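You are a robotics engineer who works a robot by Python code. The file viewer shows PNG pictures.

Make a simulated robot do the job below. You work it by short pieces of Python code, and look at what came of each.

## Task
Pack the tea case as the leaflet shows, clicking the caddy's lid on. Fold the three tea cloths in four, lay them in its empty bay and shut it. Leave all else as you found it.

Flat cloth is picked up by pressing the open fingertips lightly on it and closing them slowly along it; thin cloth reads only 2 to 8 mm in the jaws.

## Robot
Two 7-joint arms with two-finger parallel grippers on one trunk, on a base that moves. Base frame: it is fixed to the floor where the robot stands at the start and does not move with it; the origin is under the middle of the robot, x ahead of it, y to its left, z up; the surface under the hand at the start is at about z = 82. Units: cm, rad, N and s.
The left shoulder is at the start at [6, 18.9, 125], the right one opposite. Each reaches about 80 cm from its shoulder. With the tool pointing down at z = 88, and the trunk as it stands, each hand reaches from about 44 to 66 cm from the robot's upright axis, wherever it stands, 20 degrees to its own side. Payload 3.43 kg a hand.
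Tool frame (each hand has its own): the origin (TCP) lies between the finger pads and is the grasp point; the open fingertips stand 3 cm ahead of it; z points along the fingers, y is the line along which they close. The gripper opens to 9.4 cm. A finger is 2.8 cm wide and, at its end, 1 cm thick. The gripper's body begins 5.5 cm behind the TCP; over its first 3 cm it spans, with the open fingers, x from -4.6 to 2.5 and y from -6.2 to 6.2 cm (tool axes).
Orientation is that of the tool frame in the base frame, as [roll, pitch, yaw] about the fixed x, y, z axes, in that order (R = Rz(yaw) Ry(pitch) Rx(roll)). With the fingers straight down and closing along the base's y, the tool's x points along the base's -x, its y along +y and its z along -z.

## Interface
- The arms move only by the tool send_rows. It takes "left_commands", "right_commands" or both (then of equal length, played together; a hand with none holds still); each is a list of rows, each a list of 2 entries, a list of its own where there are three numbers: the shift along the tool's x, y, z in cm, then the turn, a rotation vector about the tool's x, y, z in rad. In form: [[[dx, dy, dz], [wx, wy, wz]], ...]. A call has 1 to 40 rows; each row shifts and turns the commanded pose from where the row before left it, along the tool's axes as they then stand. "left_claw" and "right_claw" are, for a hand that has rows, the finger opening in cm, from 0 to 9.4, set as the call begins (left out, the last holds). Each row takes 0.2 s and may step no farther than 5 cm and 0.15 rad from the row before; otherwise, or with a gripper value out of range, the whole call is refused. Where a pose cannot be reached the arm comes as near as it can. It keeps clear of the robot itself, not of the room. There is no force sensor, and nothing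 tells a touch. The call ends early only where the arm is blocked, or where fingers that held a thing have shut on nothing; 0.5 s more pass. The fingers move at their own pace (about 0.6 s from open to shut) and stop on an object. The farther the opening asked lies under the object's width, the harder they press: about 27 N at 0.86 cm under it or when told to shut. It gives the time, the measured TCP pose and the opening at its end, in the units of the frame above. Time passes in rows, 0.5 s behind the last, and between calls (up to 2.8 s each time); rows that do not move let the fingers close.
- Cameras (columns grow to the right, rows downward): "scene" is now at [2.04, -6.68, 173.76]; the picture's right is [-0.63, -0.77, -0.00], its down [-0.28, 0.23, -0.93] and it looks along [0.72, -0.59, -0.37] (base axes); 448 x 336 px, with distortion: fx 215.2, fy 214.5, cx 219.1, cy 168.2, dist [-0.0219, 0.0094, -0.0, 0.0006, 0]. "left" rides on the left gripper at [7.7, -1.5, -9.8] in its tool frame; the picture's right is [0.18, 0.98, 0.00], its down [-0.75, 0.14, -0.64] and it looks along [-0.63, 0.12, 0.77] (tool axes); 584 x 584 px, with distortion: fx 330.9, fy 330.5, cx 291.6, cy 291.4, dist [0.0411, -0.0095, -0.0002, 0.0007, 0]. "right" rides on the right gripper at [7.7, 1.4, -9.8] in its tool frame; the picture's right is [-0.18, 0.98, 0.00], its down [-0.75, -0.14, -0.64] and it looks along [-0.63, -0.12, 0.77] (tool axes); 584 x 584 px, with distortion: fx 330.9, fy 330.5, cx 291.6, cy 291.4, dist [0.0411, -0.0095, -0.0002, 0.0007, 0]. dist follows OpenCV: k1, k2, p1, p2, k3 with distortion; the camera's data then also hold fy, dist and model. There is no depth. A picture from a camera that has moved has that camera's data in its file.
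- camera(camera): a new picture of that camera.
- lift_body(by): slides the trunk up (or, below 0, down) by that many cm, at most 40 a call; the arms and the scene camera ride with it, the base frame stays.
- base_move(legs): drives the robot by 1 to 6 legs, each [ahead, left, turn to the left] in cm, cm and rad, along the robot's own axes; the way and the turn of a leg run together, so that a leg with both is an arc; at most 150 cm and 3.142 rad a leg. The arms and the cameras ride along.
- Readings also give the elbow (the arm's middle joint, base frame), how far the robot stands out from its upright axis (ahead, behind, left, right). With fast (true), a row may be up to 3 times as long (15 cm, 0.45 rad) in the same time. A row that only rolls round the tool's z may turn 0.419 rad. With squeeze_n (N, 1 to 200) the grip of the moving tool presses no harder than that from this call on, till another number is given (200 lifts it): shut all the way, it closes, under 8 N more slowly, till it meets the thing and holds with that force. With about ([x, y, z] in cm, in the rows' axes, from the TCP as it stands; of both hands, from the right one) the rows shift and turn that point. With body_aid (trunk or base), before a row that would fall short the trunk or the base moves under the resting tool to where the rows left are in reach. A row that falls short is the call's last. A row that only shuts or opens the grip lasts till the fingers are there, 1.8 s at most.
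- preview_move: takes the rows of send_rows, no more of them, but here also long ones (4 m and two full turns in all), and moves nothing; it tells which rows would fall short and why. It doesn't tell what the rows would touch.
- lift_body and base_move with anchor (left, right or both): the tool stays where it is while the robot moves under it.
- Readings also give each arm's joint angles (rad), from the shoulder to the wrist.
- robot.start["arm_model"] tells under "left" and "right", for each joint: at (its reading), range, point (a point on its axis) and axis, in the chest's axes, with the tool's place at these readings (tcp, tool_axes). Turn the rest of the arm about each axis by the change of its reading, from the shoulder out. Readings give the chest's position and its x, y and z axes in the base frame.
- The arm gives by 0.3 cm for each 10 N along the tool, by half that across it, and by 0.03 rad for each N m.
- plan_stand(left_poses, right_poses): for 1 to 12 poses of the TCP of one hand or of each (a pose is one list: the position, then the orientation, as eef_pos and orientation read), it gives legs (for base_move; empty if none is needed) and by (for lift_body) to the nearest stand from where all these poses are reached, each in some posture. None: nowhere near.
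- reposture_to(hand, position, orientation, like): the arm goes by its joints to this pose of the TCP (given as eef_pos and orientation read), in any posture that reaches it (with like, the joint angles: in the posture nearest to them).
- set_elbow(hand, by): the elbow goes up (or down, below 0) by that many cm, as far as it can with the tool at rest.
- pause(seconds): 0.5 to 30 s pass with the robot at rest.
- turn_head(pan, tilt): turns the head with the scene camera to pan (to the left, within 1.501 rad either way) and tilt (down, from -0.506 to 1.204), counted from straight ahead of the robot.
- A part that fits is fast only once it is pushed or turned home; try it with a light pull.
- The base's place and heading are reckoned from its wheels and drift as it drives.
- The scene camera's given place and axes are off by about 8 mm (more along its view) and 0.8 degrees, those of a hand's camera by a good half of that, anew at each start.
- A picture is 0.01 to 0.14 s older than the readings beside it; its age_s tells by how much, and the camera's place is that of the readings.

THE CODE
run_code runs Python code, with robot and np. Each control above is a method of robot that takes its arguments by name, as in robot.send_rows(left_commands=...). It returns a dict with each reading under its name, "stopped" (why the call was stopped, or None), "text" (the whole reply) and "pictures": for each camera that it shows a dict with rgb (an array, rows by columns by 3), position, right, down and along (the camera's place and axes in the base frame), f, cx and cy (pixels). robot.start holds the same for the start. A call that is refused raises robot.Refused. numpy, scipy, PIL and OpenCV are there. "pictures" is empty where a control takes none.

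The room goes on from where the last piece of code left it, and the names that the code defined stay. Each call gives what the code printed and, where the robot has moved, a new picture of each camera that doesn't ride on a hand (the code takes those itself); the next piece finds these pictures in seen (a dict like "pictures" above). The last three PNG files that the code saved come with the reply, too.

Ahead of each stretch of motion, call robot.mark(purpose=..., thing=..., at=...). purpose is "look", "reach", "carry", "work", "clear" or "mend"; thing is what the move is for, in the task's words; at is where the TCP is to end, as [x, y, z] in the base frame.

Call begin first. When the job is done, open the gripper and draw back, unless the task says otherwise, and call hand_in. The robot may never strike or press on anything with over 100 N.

Request:
begin()

```text
The code runs in /workdir/runs/start0.
time: 0.0
left_eef_pos: [34.03, -6.78, 117.41]
left_orientation: [3.136, -0.002, 3.135]
left_grip_width: 9.39
left_joint angles: [-0.742, 0.332, 0.112, 1.831, -0.003, 0.871, 0.737]
left_elbow: [17.09, 8.69, 152.8]
right_eef_pos: [25.38, -32.95, 123.78]
right_orientation: [-3.138, 0.005, 3.14]
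right_grip_width: 9.39
right_joint angles: [0.625, -0.12, -0.012, 2.309, 0.0, 0.956, -0.623]
right_elbow: [5.49, -18.6, 156.91]
trunk travel left (down, up): [-82.2, 16.8]
robot x, y, heading: [0.2, -0.22, -0.002]
stands out: [40.0, 23.0, 28.0, 39.0]
chest position: [0.07, -0.1, 124.92]
chest axes: [[1.0, 0.0, -0.0006], [0.0, 1.0, 0.0009], [0.0006, -0.0009, 1.0]]
head pan, tilt: [-0.688, 0.374]
at 0 s; pictures: scene
```

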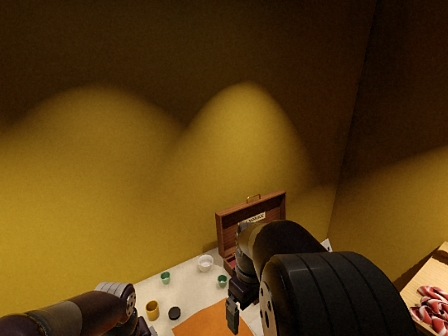

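```python
import json, os
from PIL import Image
import cv2
s=robot.start
for k,v in s.items():
    if k not in('pictures','text'): print(k, v)
print(s['text'])
def save(p,name,scale=1):
    im=Image.fromarray(p['rgb'])
    if scale!=1: im=im.resize((int(im.width*scale),int(im.height*scale)),Image.LANCZOS)
    im.save(name)
for c in ['left','right']:
    r=robot.camera(camera=c)
    p=r['pictures'][c]
    print({k:v for k,v in p.items() if k!='rgb'})
    save(p,c+'.png',1.5)
```

```text
stopped None
time 0.0
left_eef_pos [34.03, -6.78, 117.41]
left_orientation [3.136, -0.002, 3.135]
left_grip_width 9.39
left_joint angles [-0.742, 0.332, 0.112, 1.831, -0.003, 0.871, 0.737]
left_elbow [17.09, 8.69, 152.8]
right_eef_pos [25.38, -32.95, 123.78]
right_orientation [-3.138, 0.005, 3.14]
right_grip_width 9.39
right_joint angles [0.625, -0.12, -0.012, 2.309, 0.0, 0.956, -0.623]
right_elbow [5.49, -18.6, 156.91]
trunk travel left (down, up) [-82.2, 16.8]
robot x, y, heading [0.2, -0.22, -0.002]
stands out [40.0, 23.0, 28.0, 39.0]
chest position [0.07, -0.1, 124.92]
chest axes [[1.0, 0.0, -0.0006], [0.0, 1.0, 0.0009], [0.0006, -0.0009, 1.0]]
head pan, tilt [-0.688, 0.374]
arm_model {'left': {'at': [-0.74142, 0.33179, 0.111, 1.83172, -0.00297, 0.87144, 0.73583], 'range': [[-2.25147, 2.25147], [-0.31416, 2.70526], [-0.45379, 1.65806], [0.03491, 2.56563], [-2.86234, 2.86234], [-2.00713, 0.95993], [-3.00197, 3.00197]], 'point': [[5.93, 18.99, -9.97], [5.92, 19.0, 0.03], [9.73, 15.52, 15.04], [17.05, 8.83, 27.91], [23.57, 2.85, 24.97], [33.92, -6.63, 13.08], [33.91, -6.61, 6.08]], 'axis': [[-0.0006, 0.0009, 1.0], [0.6754, 0.7375, -0.0003], [0.6754, 0.7375, -0.0003], [0.6754, 0.7375, -0.0003], [-0.5627, 0.5156, 0.6461], [0.6768, 0.7362, 0.0019], [0.001, -0.0035, 1.0]], 'slides': [False,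 False, False, False, False, False, False], 'tcp': [33.9, -6.56, -7.42], 'tool_axes': [[-1.0, 0.0076, 0.001], [0.0076, 1.0, 0.0035], [-0.001, 0.0035, -1.0]]}, 'right': {'at': [0.6257, -0.1199, -0.01292, 2.30925, 0.0, 0.95714, -0.62361], 'range': [[-2.25147, 2.25147], [-0.31416, 2.70526], [-0.45379, 1.65806], [0.03491, 2.56563], [-2.86234, 2.86234], [-2.00713, 0.95993], [-3.00197, 3.00197]], 'point': [[5.93, -18.77, -9.94], [5.92, -18.76, 0.06], [4.38, -17.64, 15.82], [5.45, -18.41, 32.02], [12.82, -23.73, 29.95], [25.08, -32.6, 19.49], [25.13, -32.63, 12.49]], 'axis': [[0.0006, -0.0009, -1.0], [0.5856, 0.8106, -0.0004], [0.5856, 0.8106, -0.0004], [0.5856, 0.8106, -0.0004], [0.6667, -0.482, -0.5685], [0.5857, 0.8106, -0.0004], [0.0071, -0.0056, -1.0]], 'slides': [False, False, False, False, False, False, False], 'tcp': [25.23, -32.71, -1.01], 'tool_axes': [[-1.0, 0.002, -0.0071], [0.002, 1.0, -0.0056], [0.0071, -0.0056, -1.0]]}}
time: 0.0
left_eef_pos: [34.03, -6.78, 117.41]
left_orientation: [3.136, -0.002, 3.135]
left_grip_width: 9.39
left_joint angles: [-0.742, 0.332, 0.112, 1.831, -0.003, 0.871, 0.737]
left_elbow: [17.09, 8.69, 152.8]
right_eef_pos: [25.38, -32.95, 123.78]
right_orientation: [-3.138, 0.005, 3.14]
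right_grip_width: 9.39
right_joint angles: [0.625, -0.12, -0.012, 2.309, 0.0, 0.956, -0.623]
right_elbow: [5.49, -18.6, 156.91]
trunk travel left (down, up): [-82.2, 16.8]
robot x, y, heading: [0.2, -0.22, -0.002]
stands out: [40.0, 23.0, 28.0, 39.0]
chest position: [0.07, -0.1, 124.92]
chest axes: [[1.0, 0.0, -0.0006], [0.0, 1.0, 0.0009], [0.0006, -0.0009, 1.0]]
head pan, tilt: [-0.688, 0.374]
{'position': array([ 26.4 ,  -8.24, 127.22]), 'right': array([-0.1767,  0.9843,  0.0068]), 'down': array([0.7555, 0.1312, 0.6419]), 'along': array([ 0.6308,  0.1186, -0.7668]), 'f': 330.9, 'cx': 291.6, 'cy': 291.4, 'fy': 330.5, 'dist': array([ 0.0411, -0.0095, -0.0002,  0.0007,  0.    ]), 'model': 'radial', 'age_s': 0.018}
{'position': array([ 17.65, -31.42, 133.55]), 'right': array([ 1.859e-01,  9.825e-01, -8.000e-04]), 'down': array([ 0.7489, -0.1411,  0.6475]), 'along': array([ 0.6361, -0.121 , -0.7621]), 'f': 330.9, 'cx': 291.6, 'cy': 291.4, 'fy': 330.5, 'dist': array([ 0.0411, -0.0095, -0.0002,  0.0007,  0.    ]), 'model': 'radial', 'age_s': 0.028}
at 0 s; pictures: left.png, right.png
```

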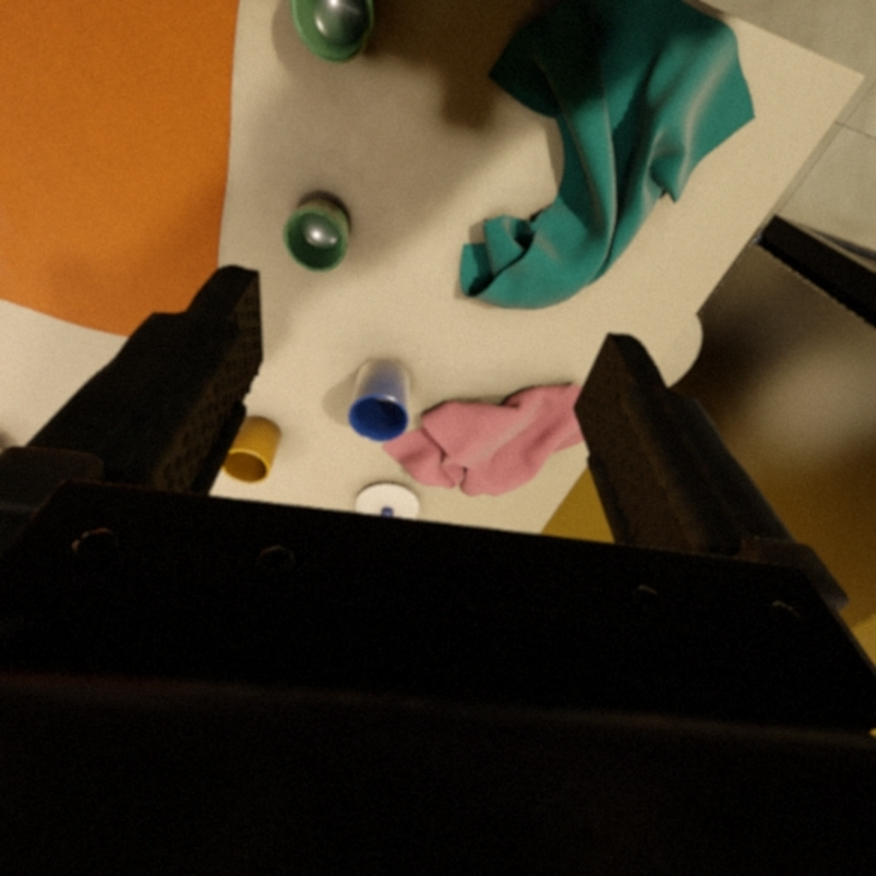

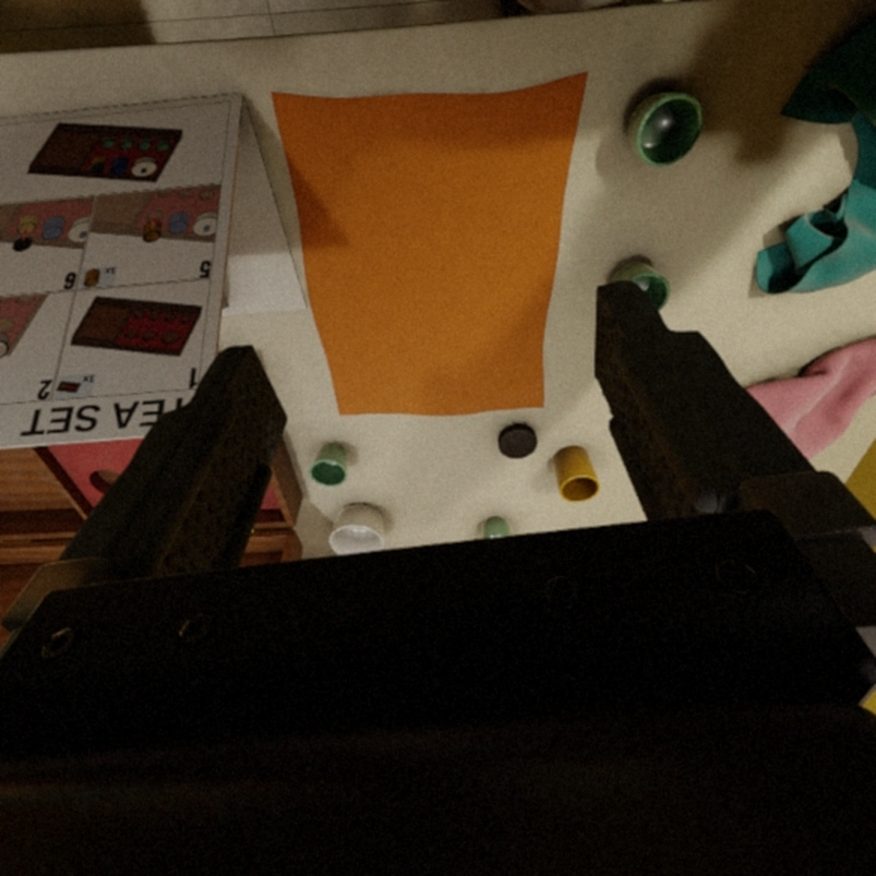

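```python
PL0=robot.camera(camera='left')['pictures']['left']; PR0=robot.camera(camera='right')['pictures']['right']
robot.mark(purpose='look',thing='the table with the tea set',at=[34,-6.8,117.4])
r=robot.turn_head(pan=0.0,tilt=0.95)
print(r['text'])
S0=robot.camera(camera='scene')['pictures']['scene']
print({k:v for k,v in S0.items() if k!='rgb'})
save(S0,'s0.png',2.5)
im=Image.fromarray(PR0['rgb']).rotate(180).crop((350,250,584,560)).resize((936,1240),Image.LANCZOS); im.save('leaf.png')
```

```text
time: 1.5
left_eef_pos: [34.03, -6.83, 117.44]
left_orientation: [3.135, -0.003, 3.135]
left_grip_width: 9.39
left_joint angles: [-0.744, 0.333, 0.11, 1.829, -0.003, 0.874, 0.737]
left_elbow: [17.09, 8.69, 152.8]
right_eef_pos: [25.4, -33.0, 123.79]
right_orientation: [-3.138, 0.005, 3.14]
right_grip_width: 9.39
right_joint angles: [0.628, -0.119, -0.012, 2.307, 0.0, 0.958, -0.627]
right_elbow: [5.61, -18.6, 156.9]
trunk travel left (down, up): [-82.2, 16.8]
robot x, y, heading: [0.2, -0.22, -0.002]
stands out: [40.0, 23.0, 28.0, 39.0]
chest position: [0.07, -0.1, 124.92]
chest axes: [[1.0, 0.0, -0.0006], [0.0, 1.0, 0.0009], [0.0006, -0.0009, 1.0]]
head pan, tilt: [0.0, 0.949]
{'position': array([  1.99,  -0.17, 168.4 ]), 'right': array([-2.e-04, -1.e+00, -9.e-04]), 'down': array([-8.131e-01,  7.000e-04, -5.822e-01]), 'along': array([ 5.822e-01,  6.000e-04, -8.131e-01]), 'f': 215.2, 'cx': 219.1, 'cy': 168.2, 'fy': 214.5, 'dist': array([-0.0219,  0.0094, -0.    ,  0.0006,  0.    ]), 'model': 'radial', 'age_s': 0.024}
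at 1 s; pictures: scene, s0.png, leaf.png
```

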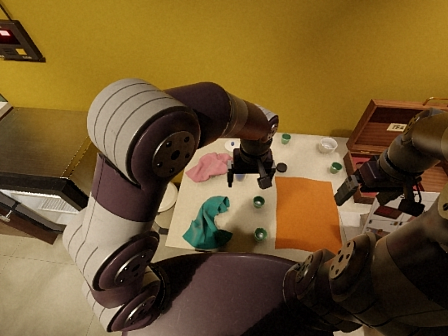

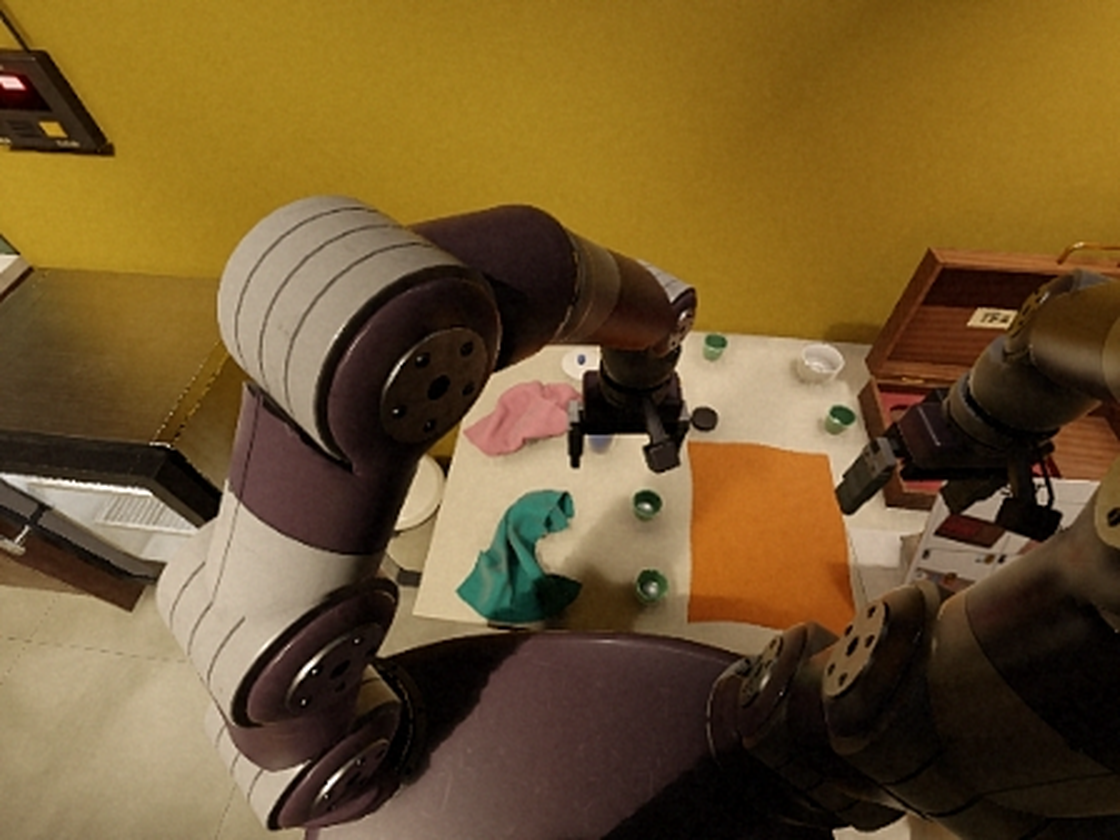

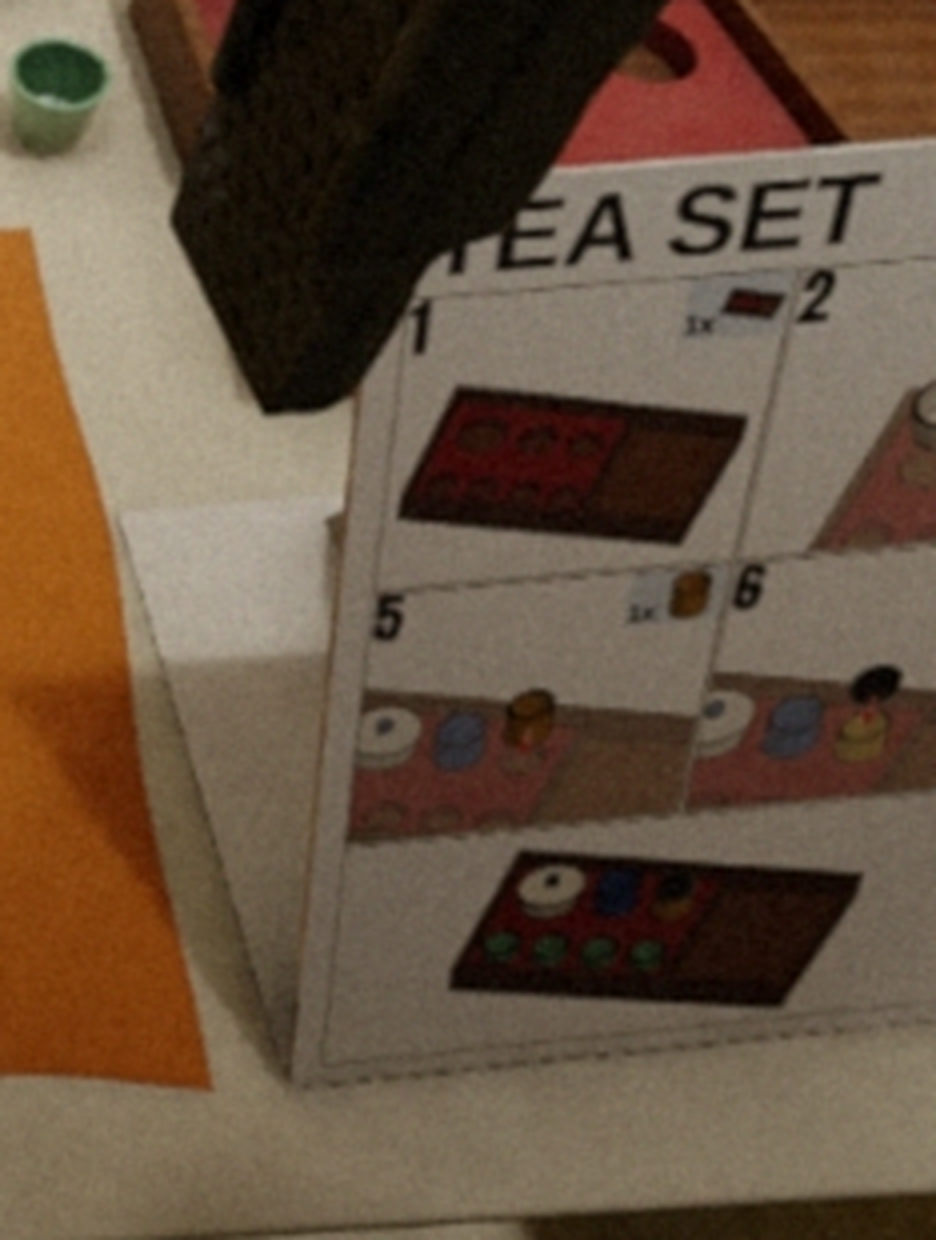

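```python
from scipy.spatial.transform import Rotation as Rot
def K(p): return np.array([[p['f'],0,p['cx']],[0,p.get('fy',p['f']),p['cy']],[0,0,1.]])
def Rc(p): return np.array([p['right'],p['down'],p['along']],float)
def ray(p,uv):
    uv=np.array(uv,float).reshape(-1,1,2)
    n=cv2.undistortPoints(uv,K(p),np.array(p['dist'],float)).reshape(-1,2)
    d=np.c_[n,np.ones(len(n))]@Rc(p)
    return d/np.linalg.norm(d,axis=1)[:,None]
def bp(p,uv,z):
    d=ray(p,uv); o=np.array(p['position'],float)
    t=(z-o[2])/d[:,2]
    out=o+d*t[:,None]
    return out[0] if len(out)==1 else out
def proj(p,X):
    X=np.array(X,float).reshape(-1,3)
    c=(X-np.array(p['position']))@Rc(p).T
    x=c[:,0]/c[:,2]; y=c[:,1]/c[:,2]; r2=x*x+y*y
    k1,k2,p1,p2,k3=p['dist']
    f=1+k1*r2+k2*r2**2+k3*r2**3
    xd=x*f+2*p1*x*y+p2*(r2+2*x*x); yd=y*f+p1*(r2+2*y*y)+2*p2*x*y
    uv=np.c_[p['f']*xd+p['cx'],p.get('fy',p['f'])*yd+p['cy']]
    uv[(c[:,2]<=0)|(r2>3.5)]=-1e4
    return uv
def tri(obs):
    A=np.zeros((3,3));b=np.zeros(3)
    for p,uv in obs:
        d=ray(p,uv)[0];M=np.eye(3)-np.outer(d,d);A+=M;b+=M@np.array(p['position'])
    X=np.linalg.solve(A,b)
    return X,[float(np.linalg.norm(proj(p,X)[0]-np.array(uv))) for p,uv in obs]
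def ortho(p,xr,yr,z,res=10,grid=5,name=None,gamma=1.0):
    H=int((xr[1]-xr[0])*res);W=int((yr[1]-yr[0])*res)
    xs=xr[1]-(np.arange(H)+.5)/res; ys=yr[1]-(np.arange(W)+.5)/res
    X,Y=np.meshgrid(xs,ys,indexing='ij')
    uv=proj(p,np.c_[X.ravel(),Y.ravel(),np.full(X.size,z)]).reshape(H,W,2).astype(np.float32)
    im=cv2.remap(p['rgb'],uv[...,0],uv[...,1],cv2.INTER_CUBIC)
    if gamma!=1: im=(255*(im/255.)**gamma).astype(np.uint8)
    im=np.ascontiguousarray(im)
    if grid:
        ov=im.copy()
        for x in np.arange(np.ceil(xr[0]/grid)*grid,xr[1]+1e-6,grid):
            v=int(round((xr[1]-x)*res));cv2.line(ov,(0,v),(W,v),(0,255,255),1)
        for y in np.arange(np.ceil(yr[0]/grid)*grid,yr[1]+1e-6,grid):
            u=int(round((yr[1]-y)*res));cv2.line(ov,(u,0),(u,H),(0,255,255),1)
        im=cv2.addWeighted(im,.75,ov,.25,0)
        for x in np.arange(np.ceil(xr[0]/grid)*grid,xr[1]+1e-6,grid):
            v=int(round((xr[1]-x)*res));cv2.putText(im,'%g'%x,(2,v-2),cv2.FONT_HERSHEY_SIMPLEX,.42,(255,255,255),1)
        for y in np.arange(np.ceil(yr[0]/grid)*grid,yr[1]+1e-6,grid):
            u=int(round((yr[1]-y)*res));cv2.putText(im,'%g'%y,(u+2,12),cv2.FONT_HERSHEY_SIMPLEX,.42,(255,255,255),1)
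    if name: Image.fromarray(im).save(name)
    return im
ortho(S0,(15,100),(-110,30),82,res=9,name='o1.png')
ortho(PL0,(15,100),(-60,40),82,res=10,name='o2.png')
ortho(PR0,(15,100),(-90,20),82,res=10,name='o3.png')
```

```text
at 1 s; pictures: o1.png, o2.png, o3.png
```

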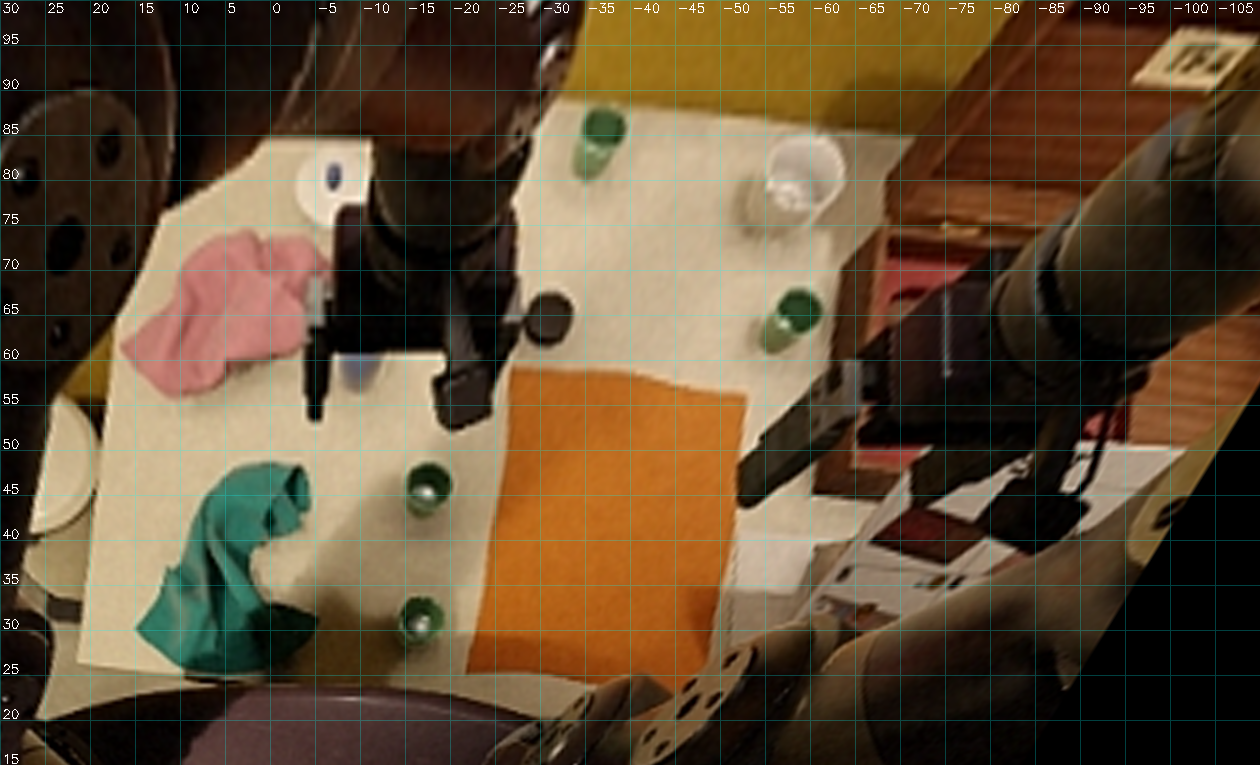

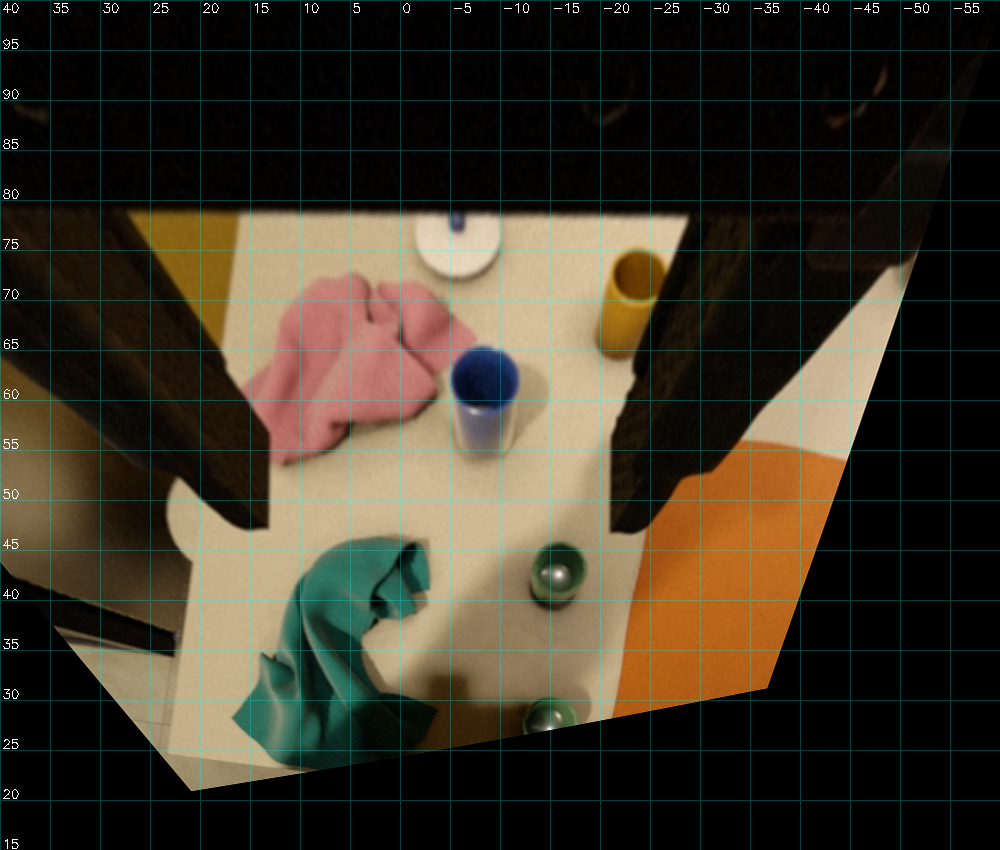

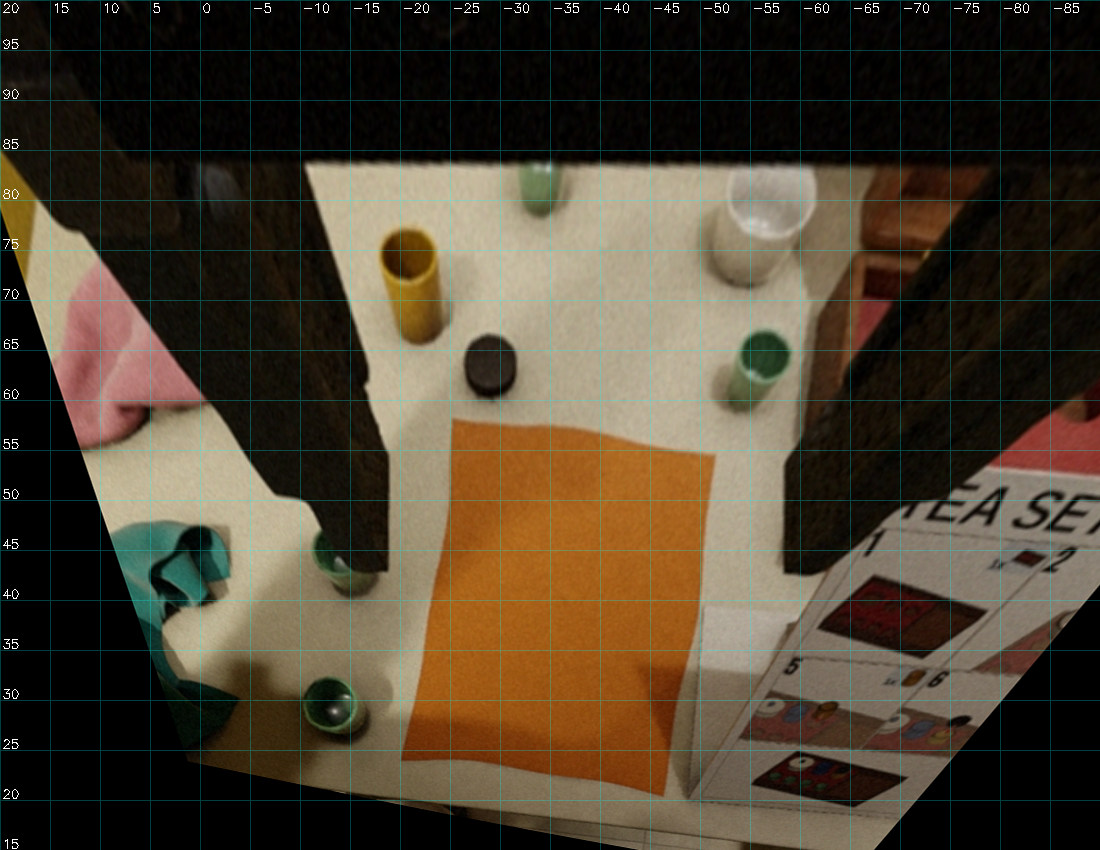

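```python
robot.mark(purpose='look',thing='the tea case and the leaflet',at=[25.4,-33,123.8])
r=robot.turn_head(pan=-1.35,tilt=0.95)
S1=robot.camera(camera='scene')['pictures']['scene']
print({k:v for k,v in S1.items() if k!='rgb'})
save(S1,'s0.png',2.5)
```

```text
{'position': array([ -4.15,  -7.86, 168.39]), 'right': array([-9.753e-01, -2.209e-01,  4.000e-04]), 'down': array([-0.1799,  0.7932, -0.5818]), 'along': array([ 0.1282, -0.5675, -0.8134]), 'f': 215.2, 'cx': 219.1, 'cy': 168.2, 'fy': 214.5, 'dist': array([-0.0219,  0.0094, -0.    ,  0.0006,  0.    ]), 'model': 'radial', 'age_s': 0.02}
at 3 s; pictures: scene, s0.png
```

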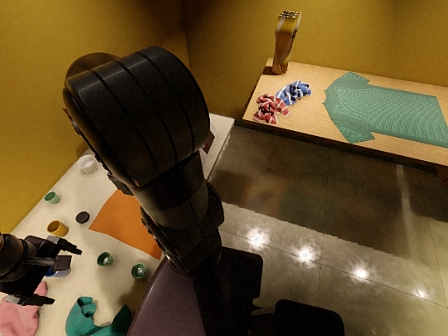

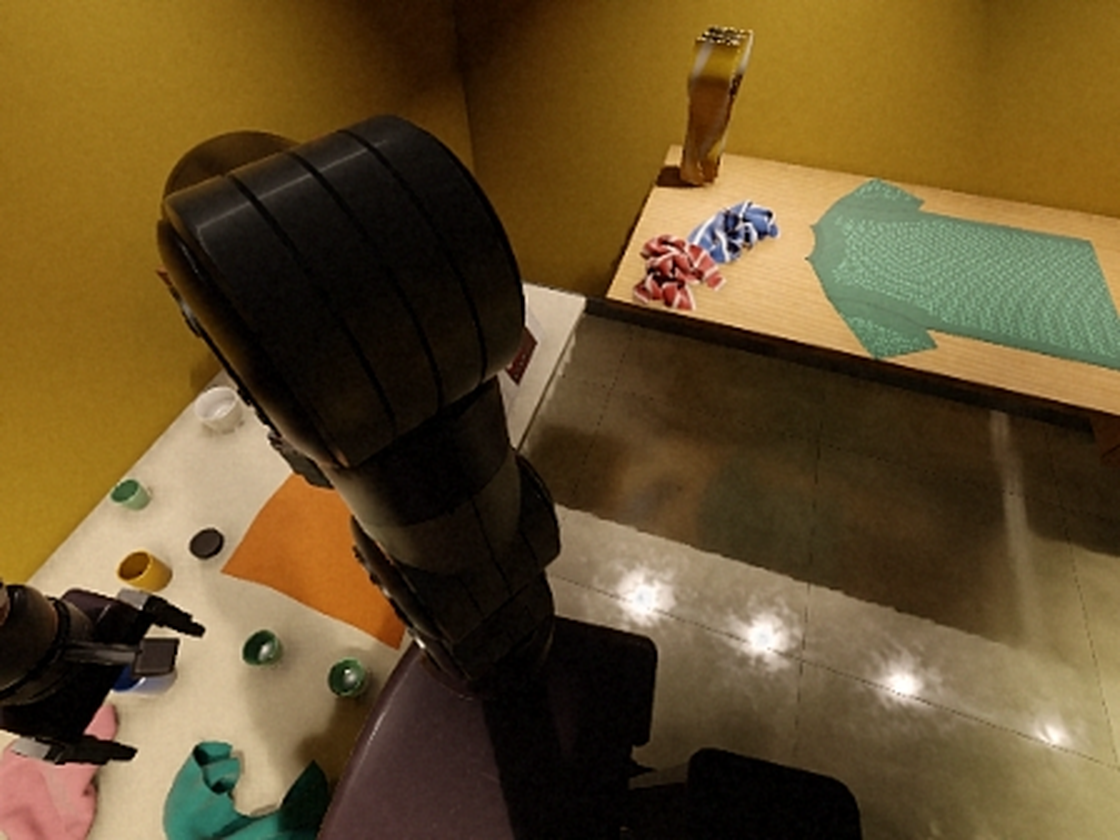

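```python
ortho(S1,(-60,100),(-170,30),82,res=6,grid=10,name='o1.png',gamma=.7)
ortho(S1,(-80,80),(-170,30),25,res=6,grid=10,name='o2.png',gamma=.6)
AM=robot.start['arm_model']
def fk_chest(hand,q,allpts=False):
    m=AM[hand]; R=np.eye(3); t=np.zeros(3); pts=[];axs=[]
    for i in range(7):
        a=np.array(m['axis'][i],float);a/=np.linalg.norm(a); p=np.array(m['point'][i],float)
        pts.append(R@p+t);axs.append(R@a)
        Ri=Rot.from_rotvec(a*(q[i]-m['at'][i])).as_matrix()
        t=R@(p-Ri@p)+t; R=R@Ri
    P=R@np.array(m['tcp'])+t; T=R@np.array(m['tool_axes']).T
    if allpts: return P,T,np.array(pts),np.array(axs)
    return P,T
def eul(o): return Rot.from_euler('xyz',o).as_matrix()
for h in ['left','right']:
    P,T=fk_chest(h,r[h+'_joint angles'])
    print(P+np.array(r['chest position']),r[h+'_eef_pos'],T.round(3),eul(r[h+'_orientation']).round(3))
    print(np.round(fk_chest(h,[0,0,0,0,0,0,0],True)[2],2),fk_chest(h,[0]*7))
```

```text
[ 33.94630348  -6.77024255 117.54917383] [34.03, -6.83, 117.44] [[-1.     0.009 -0.001]
 [ 0.009  1.     0.004]
 [ 0.001  0.004 -1.   ]] [[-1.     0.007 -0.003]
 [ 0.007  1.     0.007]
 [ 0.003  0.007 -1.   ]]
[[ 5.930e+00  1.899e+01 -9.970e+00]
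 [ 5.920e+00  1.900e+01  3.000e-02]
 [ 5.920e+00  1.901e+01  1.590e+01]
 [ 9.370e+00  1.904e+01  3.178e+01]
 [ 5.890e+00  1.904e+01  4.043e+01]
 [ 5.880e+00  1.906e+01  5.882e+01]
 [ 5.880e+00  1.906e+01  6.582e+01]] (array([ 5.86218823, 19.07351143, 79.32242766]), array([[ 1.00002903e+00,  6.46293136e-05, -8.03663531e-04],
       [-6.03715522e-05,  1.00003459e+00,  9.04766668e-04],
       [ 8.30336593e-04, -9.12340644e-04,  1.00000589e+00]]))
[ 25.2558606  -32.81622364 123.94577031] [25.35, -32.92, 123.8] [[-1.     0.002  0.006]
 [ 0.002  1.    -0.005]
 [-0.006 -0.005 -1.   ]] [[-1.     0.002  0.005]
 [ 0.002  1.    -0.004]
 [-0.005 -0.004 -1.   ]]
[[ 5.930e+00 -1.877e+01 -9.940e+00]
 [ 5.920e+00 -1.876e+01  6.000e-02]
 [ 5.920e+00 -1.875e+01  1.593e+01]
 [ 9.380e+00 -1.874e+01  3.182e+01]
 [ 5.910e+00 -1.873e+01  4.047e+01]
 [ 5.900e+00 -1.871e+01  5.886e+01]
 [ 5.900e+00 -1.870e+01  6.586e+01]] (array([  5.89218579, -18.69353905,  79.36500642]), array([[ 1.00002703e+00, -1.66303039e-05, -5.98341374e-04],
       [ 5.68947088e-05,  1.00001731e+00,  8.74291213e-04],
       [ 5.87084132e-04, -8.60081617e-04,  1.00004032e+00]]))
at 3 s; pictures: o1.png, o2.png
```

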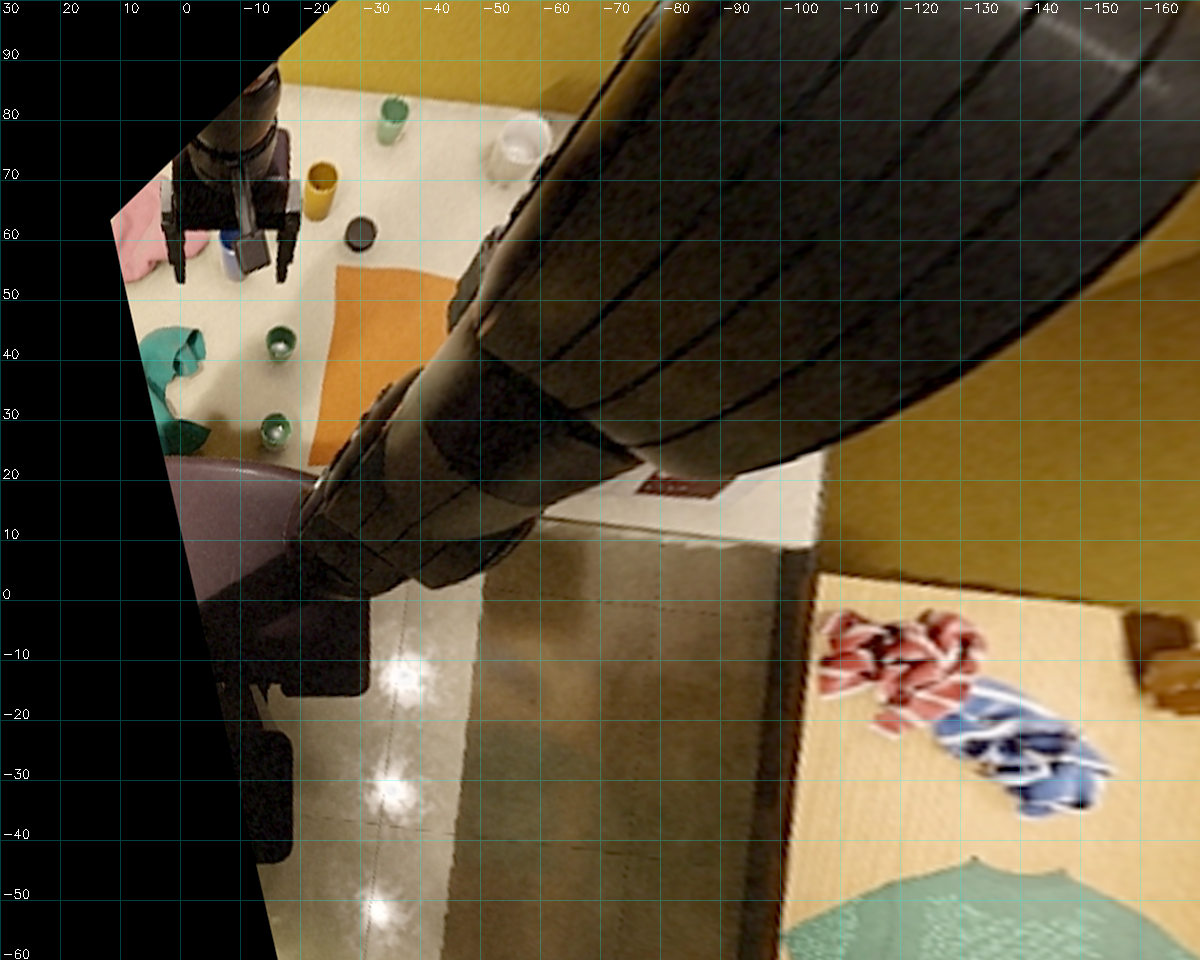

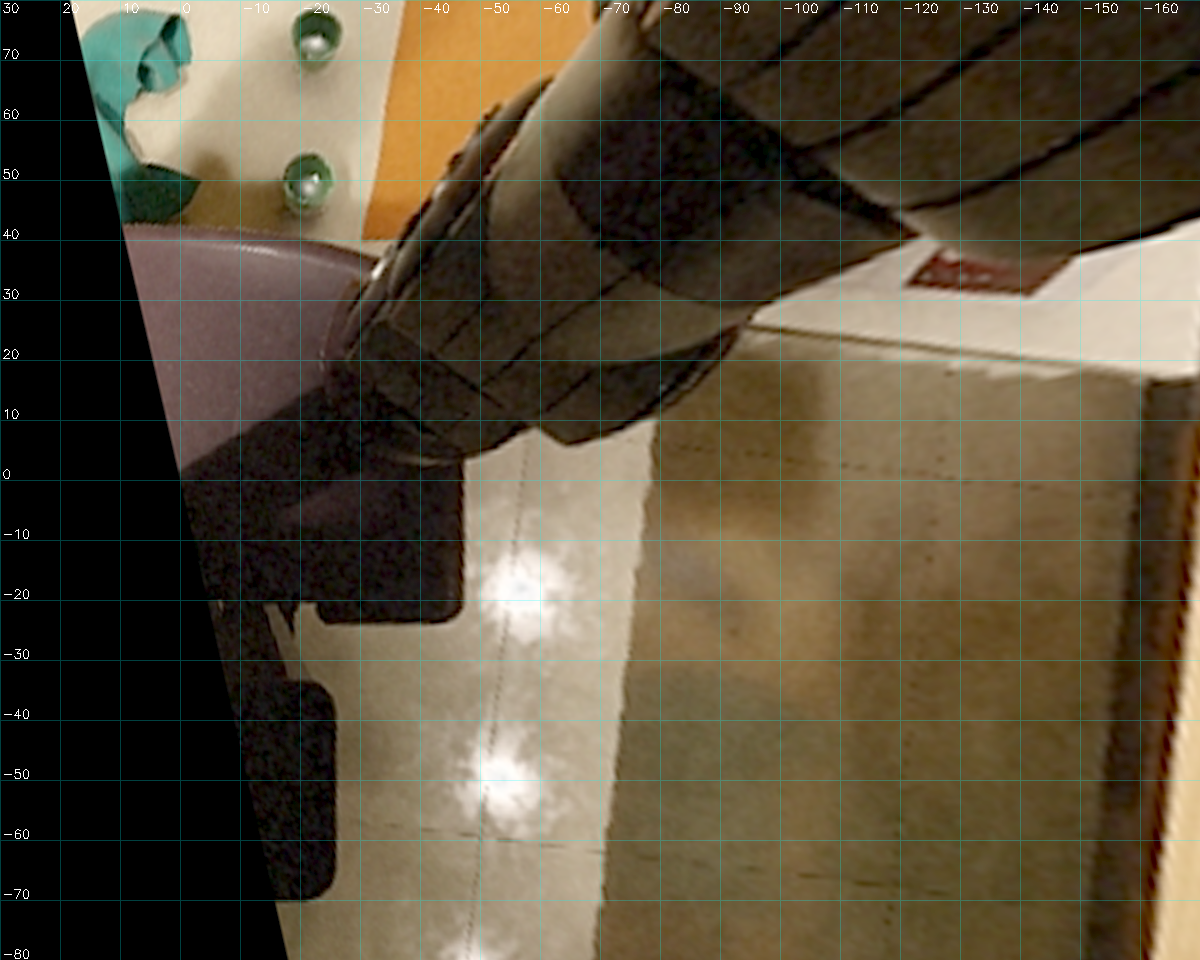

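```python
STATE=r
def pose(hand,r=None):
    r=r or STATE
    return np.array(r[hand+'_eef_pos'],float),eul(r[hand+'_orientation'])
def row(P0,R0,P1,R1):
    return [(R0.T@(np.array(P1)-P0)).tolist(),Rot.from_matrix(R0.T@R1).as_rotvec().tolist()]
def Rtool(yaw=0,tilt=0,roll=0,lean=0):
    # yaw: heading of forward direction; tilt: fingers lean forward; roll about tool z; lean: fingers lean to the left
    base=np.diag([-1.,1,-1])
    return Rot.from_euler('z',yaw).as_matrix()@Rot.from_euler('x',lean).as_matrix()@Rot.from_euler('y',-tilt).as_matrix()@base@Rot.from_euler('z',roll).as_matrix()
P,R=pose('left')
pv=robot.preview_move(left_commands=[row(P,R,[34,0,100],R),row(np.array([34,0,100.]),R,[0,0,100],R)])
print(pv.keys()); print(pv['text'])
ps=robot.plan_stand(right_poses=[[74.5,-54.5,87,np.pi,0,np.pi]])
print(ps['text'])
```

```text
dict_keys(['stopped', 'text', 'left hand would fall short', 'pictures'])
left hand would fall short: row 2 (row 2: the arm would meet the robot's body; short by 26.3 cm and 0.0 rad; no clear posture reaches the last pose from here; it does with the base -20.0 cm ahead and 0.0 to the left and the trunk moved by -15.0; with body_aid the robot looks for a place from which the rows are in reach)
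legs: [[22.5, -15.0, 0.0], [0.0, 0.0, 0.262]]
by: -10.0
at 3 s; pictures: scene
```

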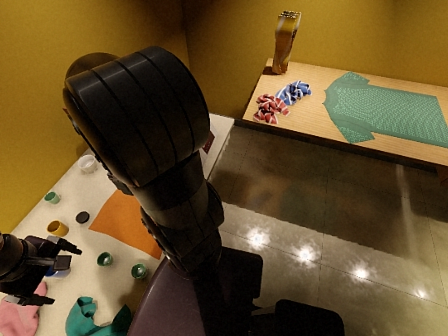

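```python
import re
def prev(hand,poses):
    P,R=pose(hand); rows=[]
    for P1,R1 in poses:
        rows.append(row(P,R,P1,R1));P,R=np.array(P1,float),R1
    try:
        return robot.preview_move(**{hand+'_commands':rows})['text']
    except Exception as e: return 'REF '+str(e)
for tilt in [-0.9,-1.3]:
  for z in [70,80,90,95,100,105,110]:
    Rr=Rtool(0,tilt)
    t=prev('left',[([34,10,z+8],Rtool(0,-0.3)),([28,10,z],Rr),([-20,10,z],Rr)])
    print(tilt,z,t[:230])
```

```text
-0.9 70 left hand would fall short: row 2, 3 (row 2: joint 6 at its end (1 is at the shoulder); short by 2.4 cm and 0.14 rad; no clear posture reaches the last pose from here; it does with the base -20.0 cm ahead and 0.0 to the left; with
-0.9 80 left hand would fall short: row 2, 3 (row 2: joint 6 at its end (1 is at the shoulder); short by 1.2 cm and 0.07 rad; no clear posture reaches the last pose from here; it does with the base -20.0 cm ahead and 0.0 to the left; with
-0.9 90 left hand would fall short: row 2, 3 (row 2: joint 6 at its end (1 is at the shoulder); short by 1.3 cm and 0.087 rad; no clear posture reaches the last pose from here; it does with the base -14.1 cm ahead and -14.1 to the left; w
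-0.9 95 left hand would fall short: row 2, 3 (row 2: joint 6 at its end (1 is at the shoulder); short by 2.3 cm and 0.14 rad; no clear posture reaches the last pose from here; it does with the base -20.0 cm ahead and 0.0 to the left and t
-0.9 100 left hand would fall short: row 2, 3 (row 2: joint 6 at its end (1 is at the shoulder); short by 4.6 cm and 0.279 rad; no clear posture reaches the last pose from here; it does with the base -20.0 cm ahead and 0.0 to the left and 
-0.9 105 left hand would fall short: row 2, 3 (row 2: joint 6 at its end (1 is at the shoulder); short by 8.1 cm and 0.506 rad; no clear posture reaches the last pose from here; it does with the base -14.1 cm ahead and -14.1 to the left an
-0.9 110 left hand would fall short: row 1, 2, 3 (row 1: joint 6 at its end (1 is at the shoulder); short by 7.1 cm and 0.122 rad; no clear posture reaches the last pose from here; it does with the base 0.0 cm ahead and -30.0 to the left; 
-1.3 70 left hand would fall short: row 2, 3 (row 2: joint 6 at its end (1 is at the shoulder); short by 5.6 cm and 0.576 rad; no clear posture reaches the last pose from here; it does with the base 0.0 cm ahead and -10.0 to the left and 
-1.3 80 left hand would fall short: row 2, 3 (row 2: joint 6 at its end (1 is at the shoulder); short by 5.2 cm and 0.524 rad; no clear posture reaches the last pose from here; it does with the base 0.0 cm ahead and -10.0 to the left; wit
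-1.3 90 left hand would fall short: row 2, 3 (row 2: joint 6 at its end (1 is at the shoulder); short by 5.6 cm and 0.576 rad; no clear posture reaches the last pose from here; it does with the base 0.0 cm ahead and -10.0 to the left; wit
-1.3 95 left hand would fall short: row 2, 3 (row 2: joint 6 at its end (1 is at the shoulder); short by 6.4 cm and 0.646 rad; no clear posture reaches the last pose from here; it does with the base 0.0 cm ahead and -10.0 to the left and 
-1.3 100 left hand would fall short: row 2, 3 (row 2: joint 6 at its end (1 is at the shoulder); short by 7.6 cm and 0.768 rad; no clear posture reaches the last pose from here; it does with the base 0.0 cm ahead and -10.0 to the left and 
-1.3 105 left hand would fall short: row 2, 3 (row 2: joint 6 at its end (1 is at the shoulder); short by 9.4 cm and 0.942 rad; the last pose is in reach with the trunk moved by -70.0 cm; with body_aid the robot looks for a place from whic
-1.3 110 left hand would fall short: row 1, 2, 3 (row 1: joint 6 at its end (1 is at the shoulder); short by 7.1 cm and 0.122 rad; the last pose is in reach with the trunk moved by -60.0 cm; with body_aid the robot looks for a place from w
at 3 s; pictures: scene
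```

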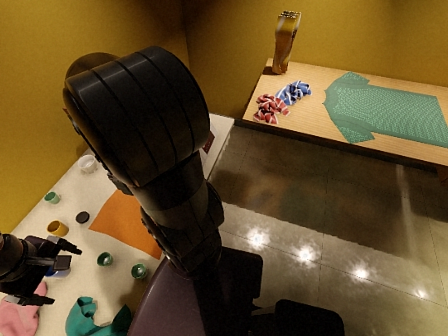

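```python
for y in [0,19]:
  for z in [55,60,65,70,75,80,85,90,95,100,105,110,115]:
    Rr=Rtool(0,0)
    t=prev('left',[([34,y,z],Rr),([-20,y,z],Rr)])
    m=re.search(r'\((row \d): ([^;]*); short by ([\d.]+) cm and ([\d.]+)',t)
    print(y,z,(m.group(1),m.group(2)[:40],round(float(m.group(3))-20,1),m.group(4)) if m else t[:100])
```

```text
0 55 ('row 1', "the arm would meet the robot's body", -13.4, '0.0')
0 60 ('row 1', "the arm would meet the robot's body", -18.8, '0.0')
0 65 ('row 2', "the arm would meet the robot's body", 20.0, '0.0')
0 70 ('row 2', "the arm would meet the robot's body", 18.5, '0.0')
0 75 ('row 2', "the arm would meet the robot's body", 17.1, '0.0')
0 80 ('row 2', "the arm would meet the robot's body", 18.2, '0.0')
0 85 ('row 2', "the arm would meet the robot's body", 19.4, '0.0')
0 90 ('row 2', "the arm would meet the robot's body", 19.6, '0.0')
0 95 ('row 2', "the arm would meet the robot's body", 26.2, '0.0')
0 100 ('row 2', "the arm would meet the robot's body", 26.3, '0.0')
0 105 ('row 2', "the arm would meet the robot's body", 24.9, '0.0')
0 110 ('row 2', "the arm would meet the robot's body", 17.4, '0.0')
0 115 ('row 2', "the arm would meet the robot's body", 17.4, '0.0')
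19 55 ('row 1', "the arm would meet the robot's body", -18.8, '0.0')
19 60 ('row 2', "the arm can't take that pose from this p", 7.0, '0.0')
19 65 ('row 2', "the arm can't take that pose from this p", 6.4, '0.0')
19 70 ('row 2', "the arm can't take that pose from this p", 6.4, '0.0')
19 75 ('row 2', "the arm can't take that pose from this p", 6.4, '0.0')
19 80 ('row 2', "the arm would meet the robot's body", 14.2, '0.0')
19 85 ('row 2', "the arm would meet the robot's body", 19.4, '0.0')
19 90 ('row 2', "the arm would meet the robot's body", 19.6, '0.0')
19 95 ('row 2', "the arm would meet the robot's body", 26.0, '0.0')
19 100 ('row 2', "the arm would meet the robot's body", 26.3, '0.0')
19 105 ('row 2', "the arm would meet the robot's body", 24.9, '0.0')
19 110 ('row 2', "the arm would meet the robot's body", 22.6, '0.0')
19 115 ('row 2', 'joint 2, 4 at its end (1 is at the shoul', 22.4, '0.0')
at 3 s; pictures: scene
```

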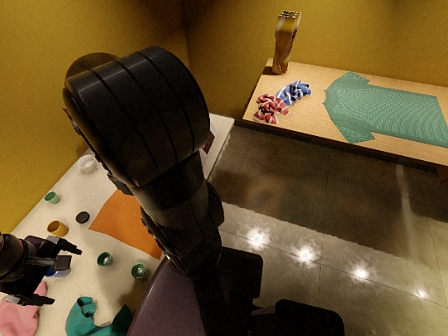

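```python
def crop(p,box,scale,name=None,gamma=1.0,step=20,rot=False):
    x0,y0,x1,y1=box
    im=cv2.resize(p['rgb'][y0:y1,x0:x1],None,fx=scale,fy=scale,interpolation=cv2.INTER_CUBIC)
    if gamma!=1: im=(255*(im/255.)**gamma).astype(np.uint8)
    im=np.ascontiguousarray(im)
    if step:
        for x in range(int(np.ceil(x0/step)*step),x1,step):
            u=int((x-x0+.5)*scale);cv2.line(im,(u,0),(u,8),(0,255,255),1);cv2.putText(im,str(x),(u-10,20),cv2.FONT_HERSHEY_SIMPLEX,.4,(0,255,255),1)
            for y in range(int(np.ceil(y0/step)*step),y1,step):
                v=int((y-y0+.5)*scale);cv2.circle(im,(u,v),1,(0,255,255),-1)
        for y in range(int(np.ceil(y0/step)*step),y1,step):
            v=int((y-y0+.5)*scale);cv2.line(im,(0,v),(8,v),(0,255,255),1);cv2.putText(im,str(y),(10,v+4),cv2.FONT_HERSHEY_SIMPLEX,.4,(0,255,255),1)
    if name: Image.fromarray(im).save(name)
    return im
crop(PR0,(0,30,260,400),3,'c1.png',.7)
crop(S0,(320,90,448,260),7,'c2.png',.7,step=10);
```

```text
at 3 s; pictures: c1.png, c2.png
```

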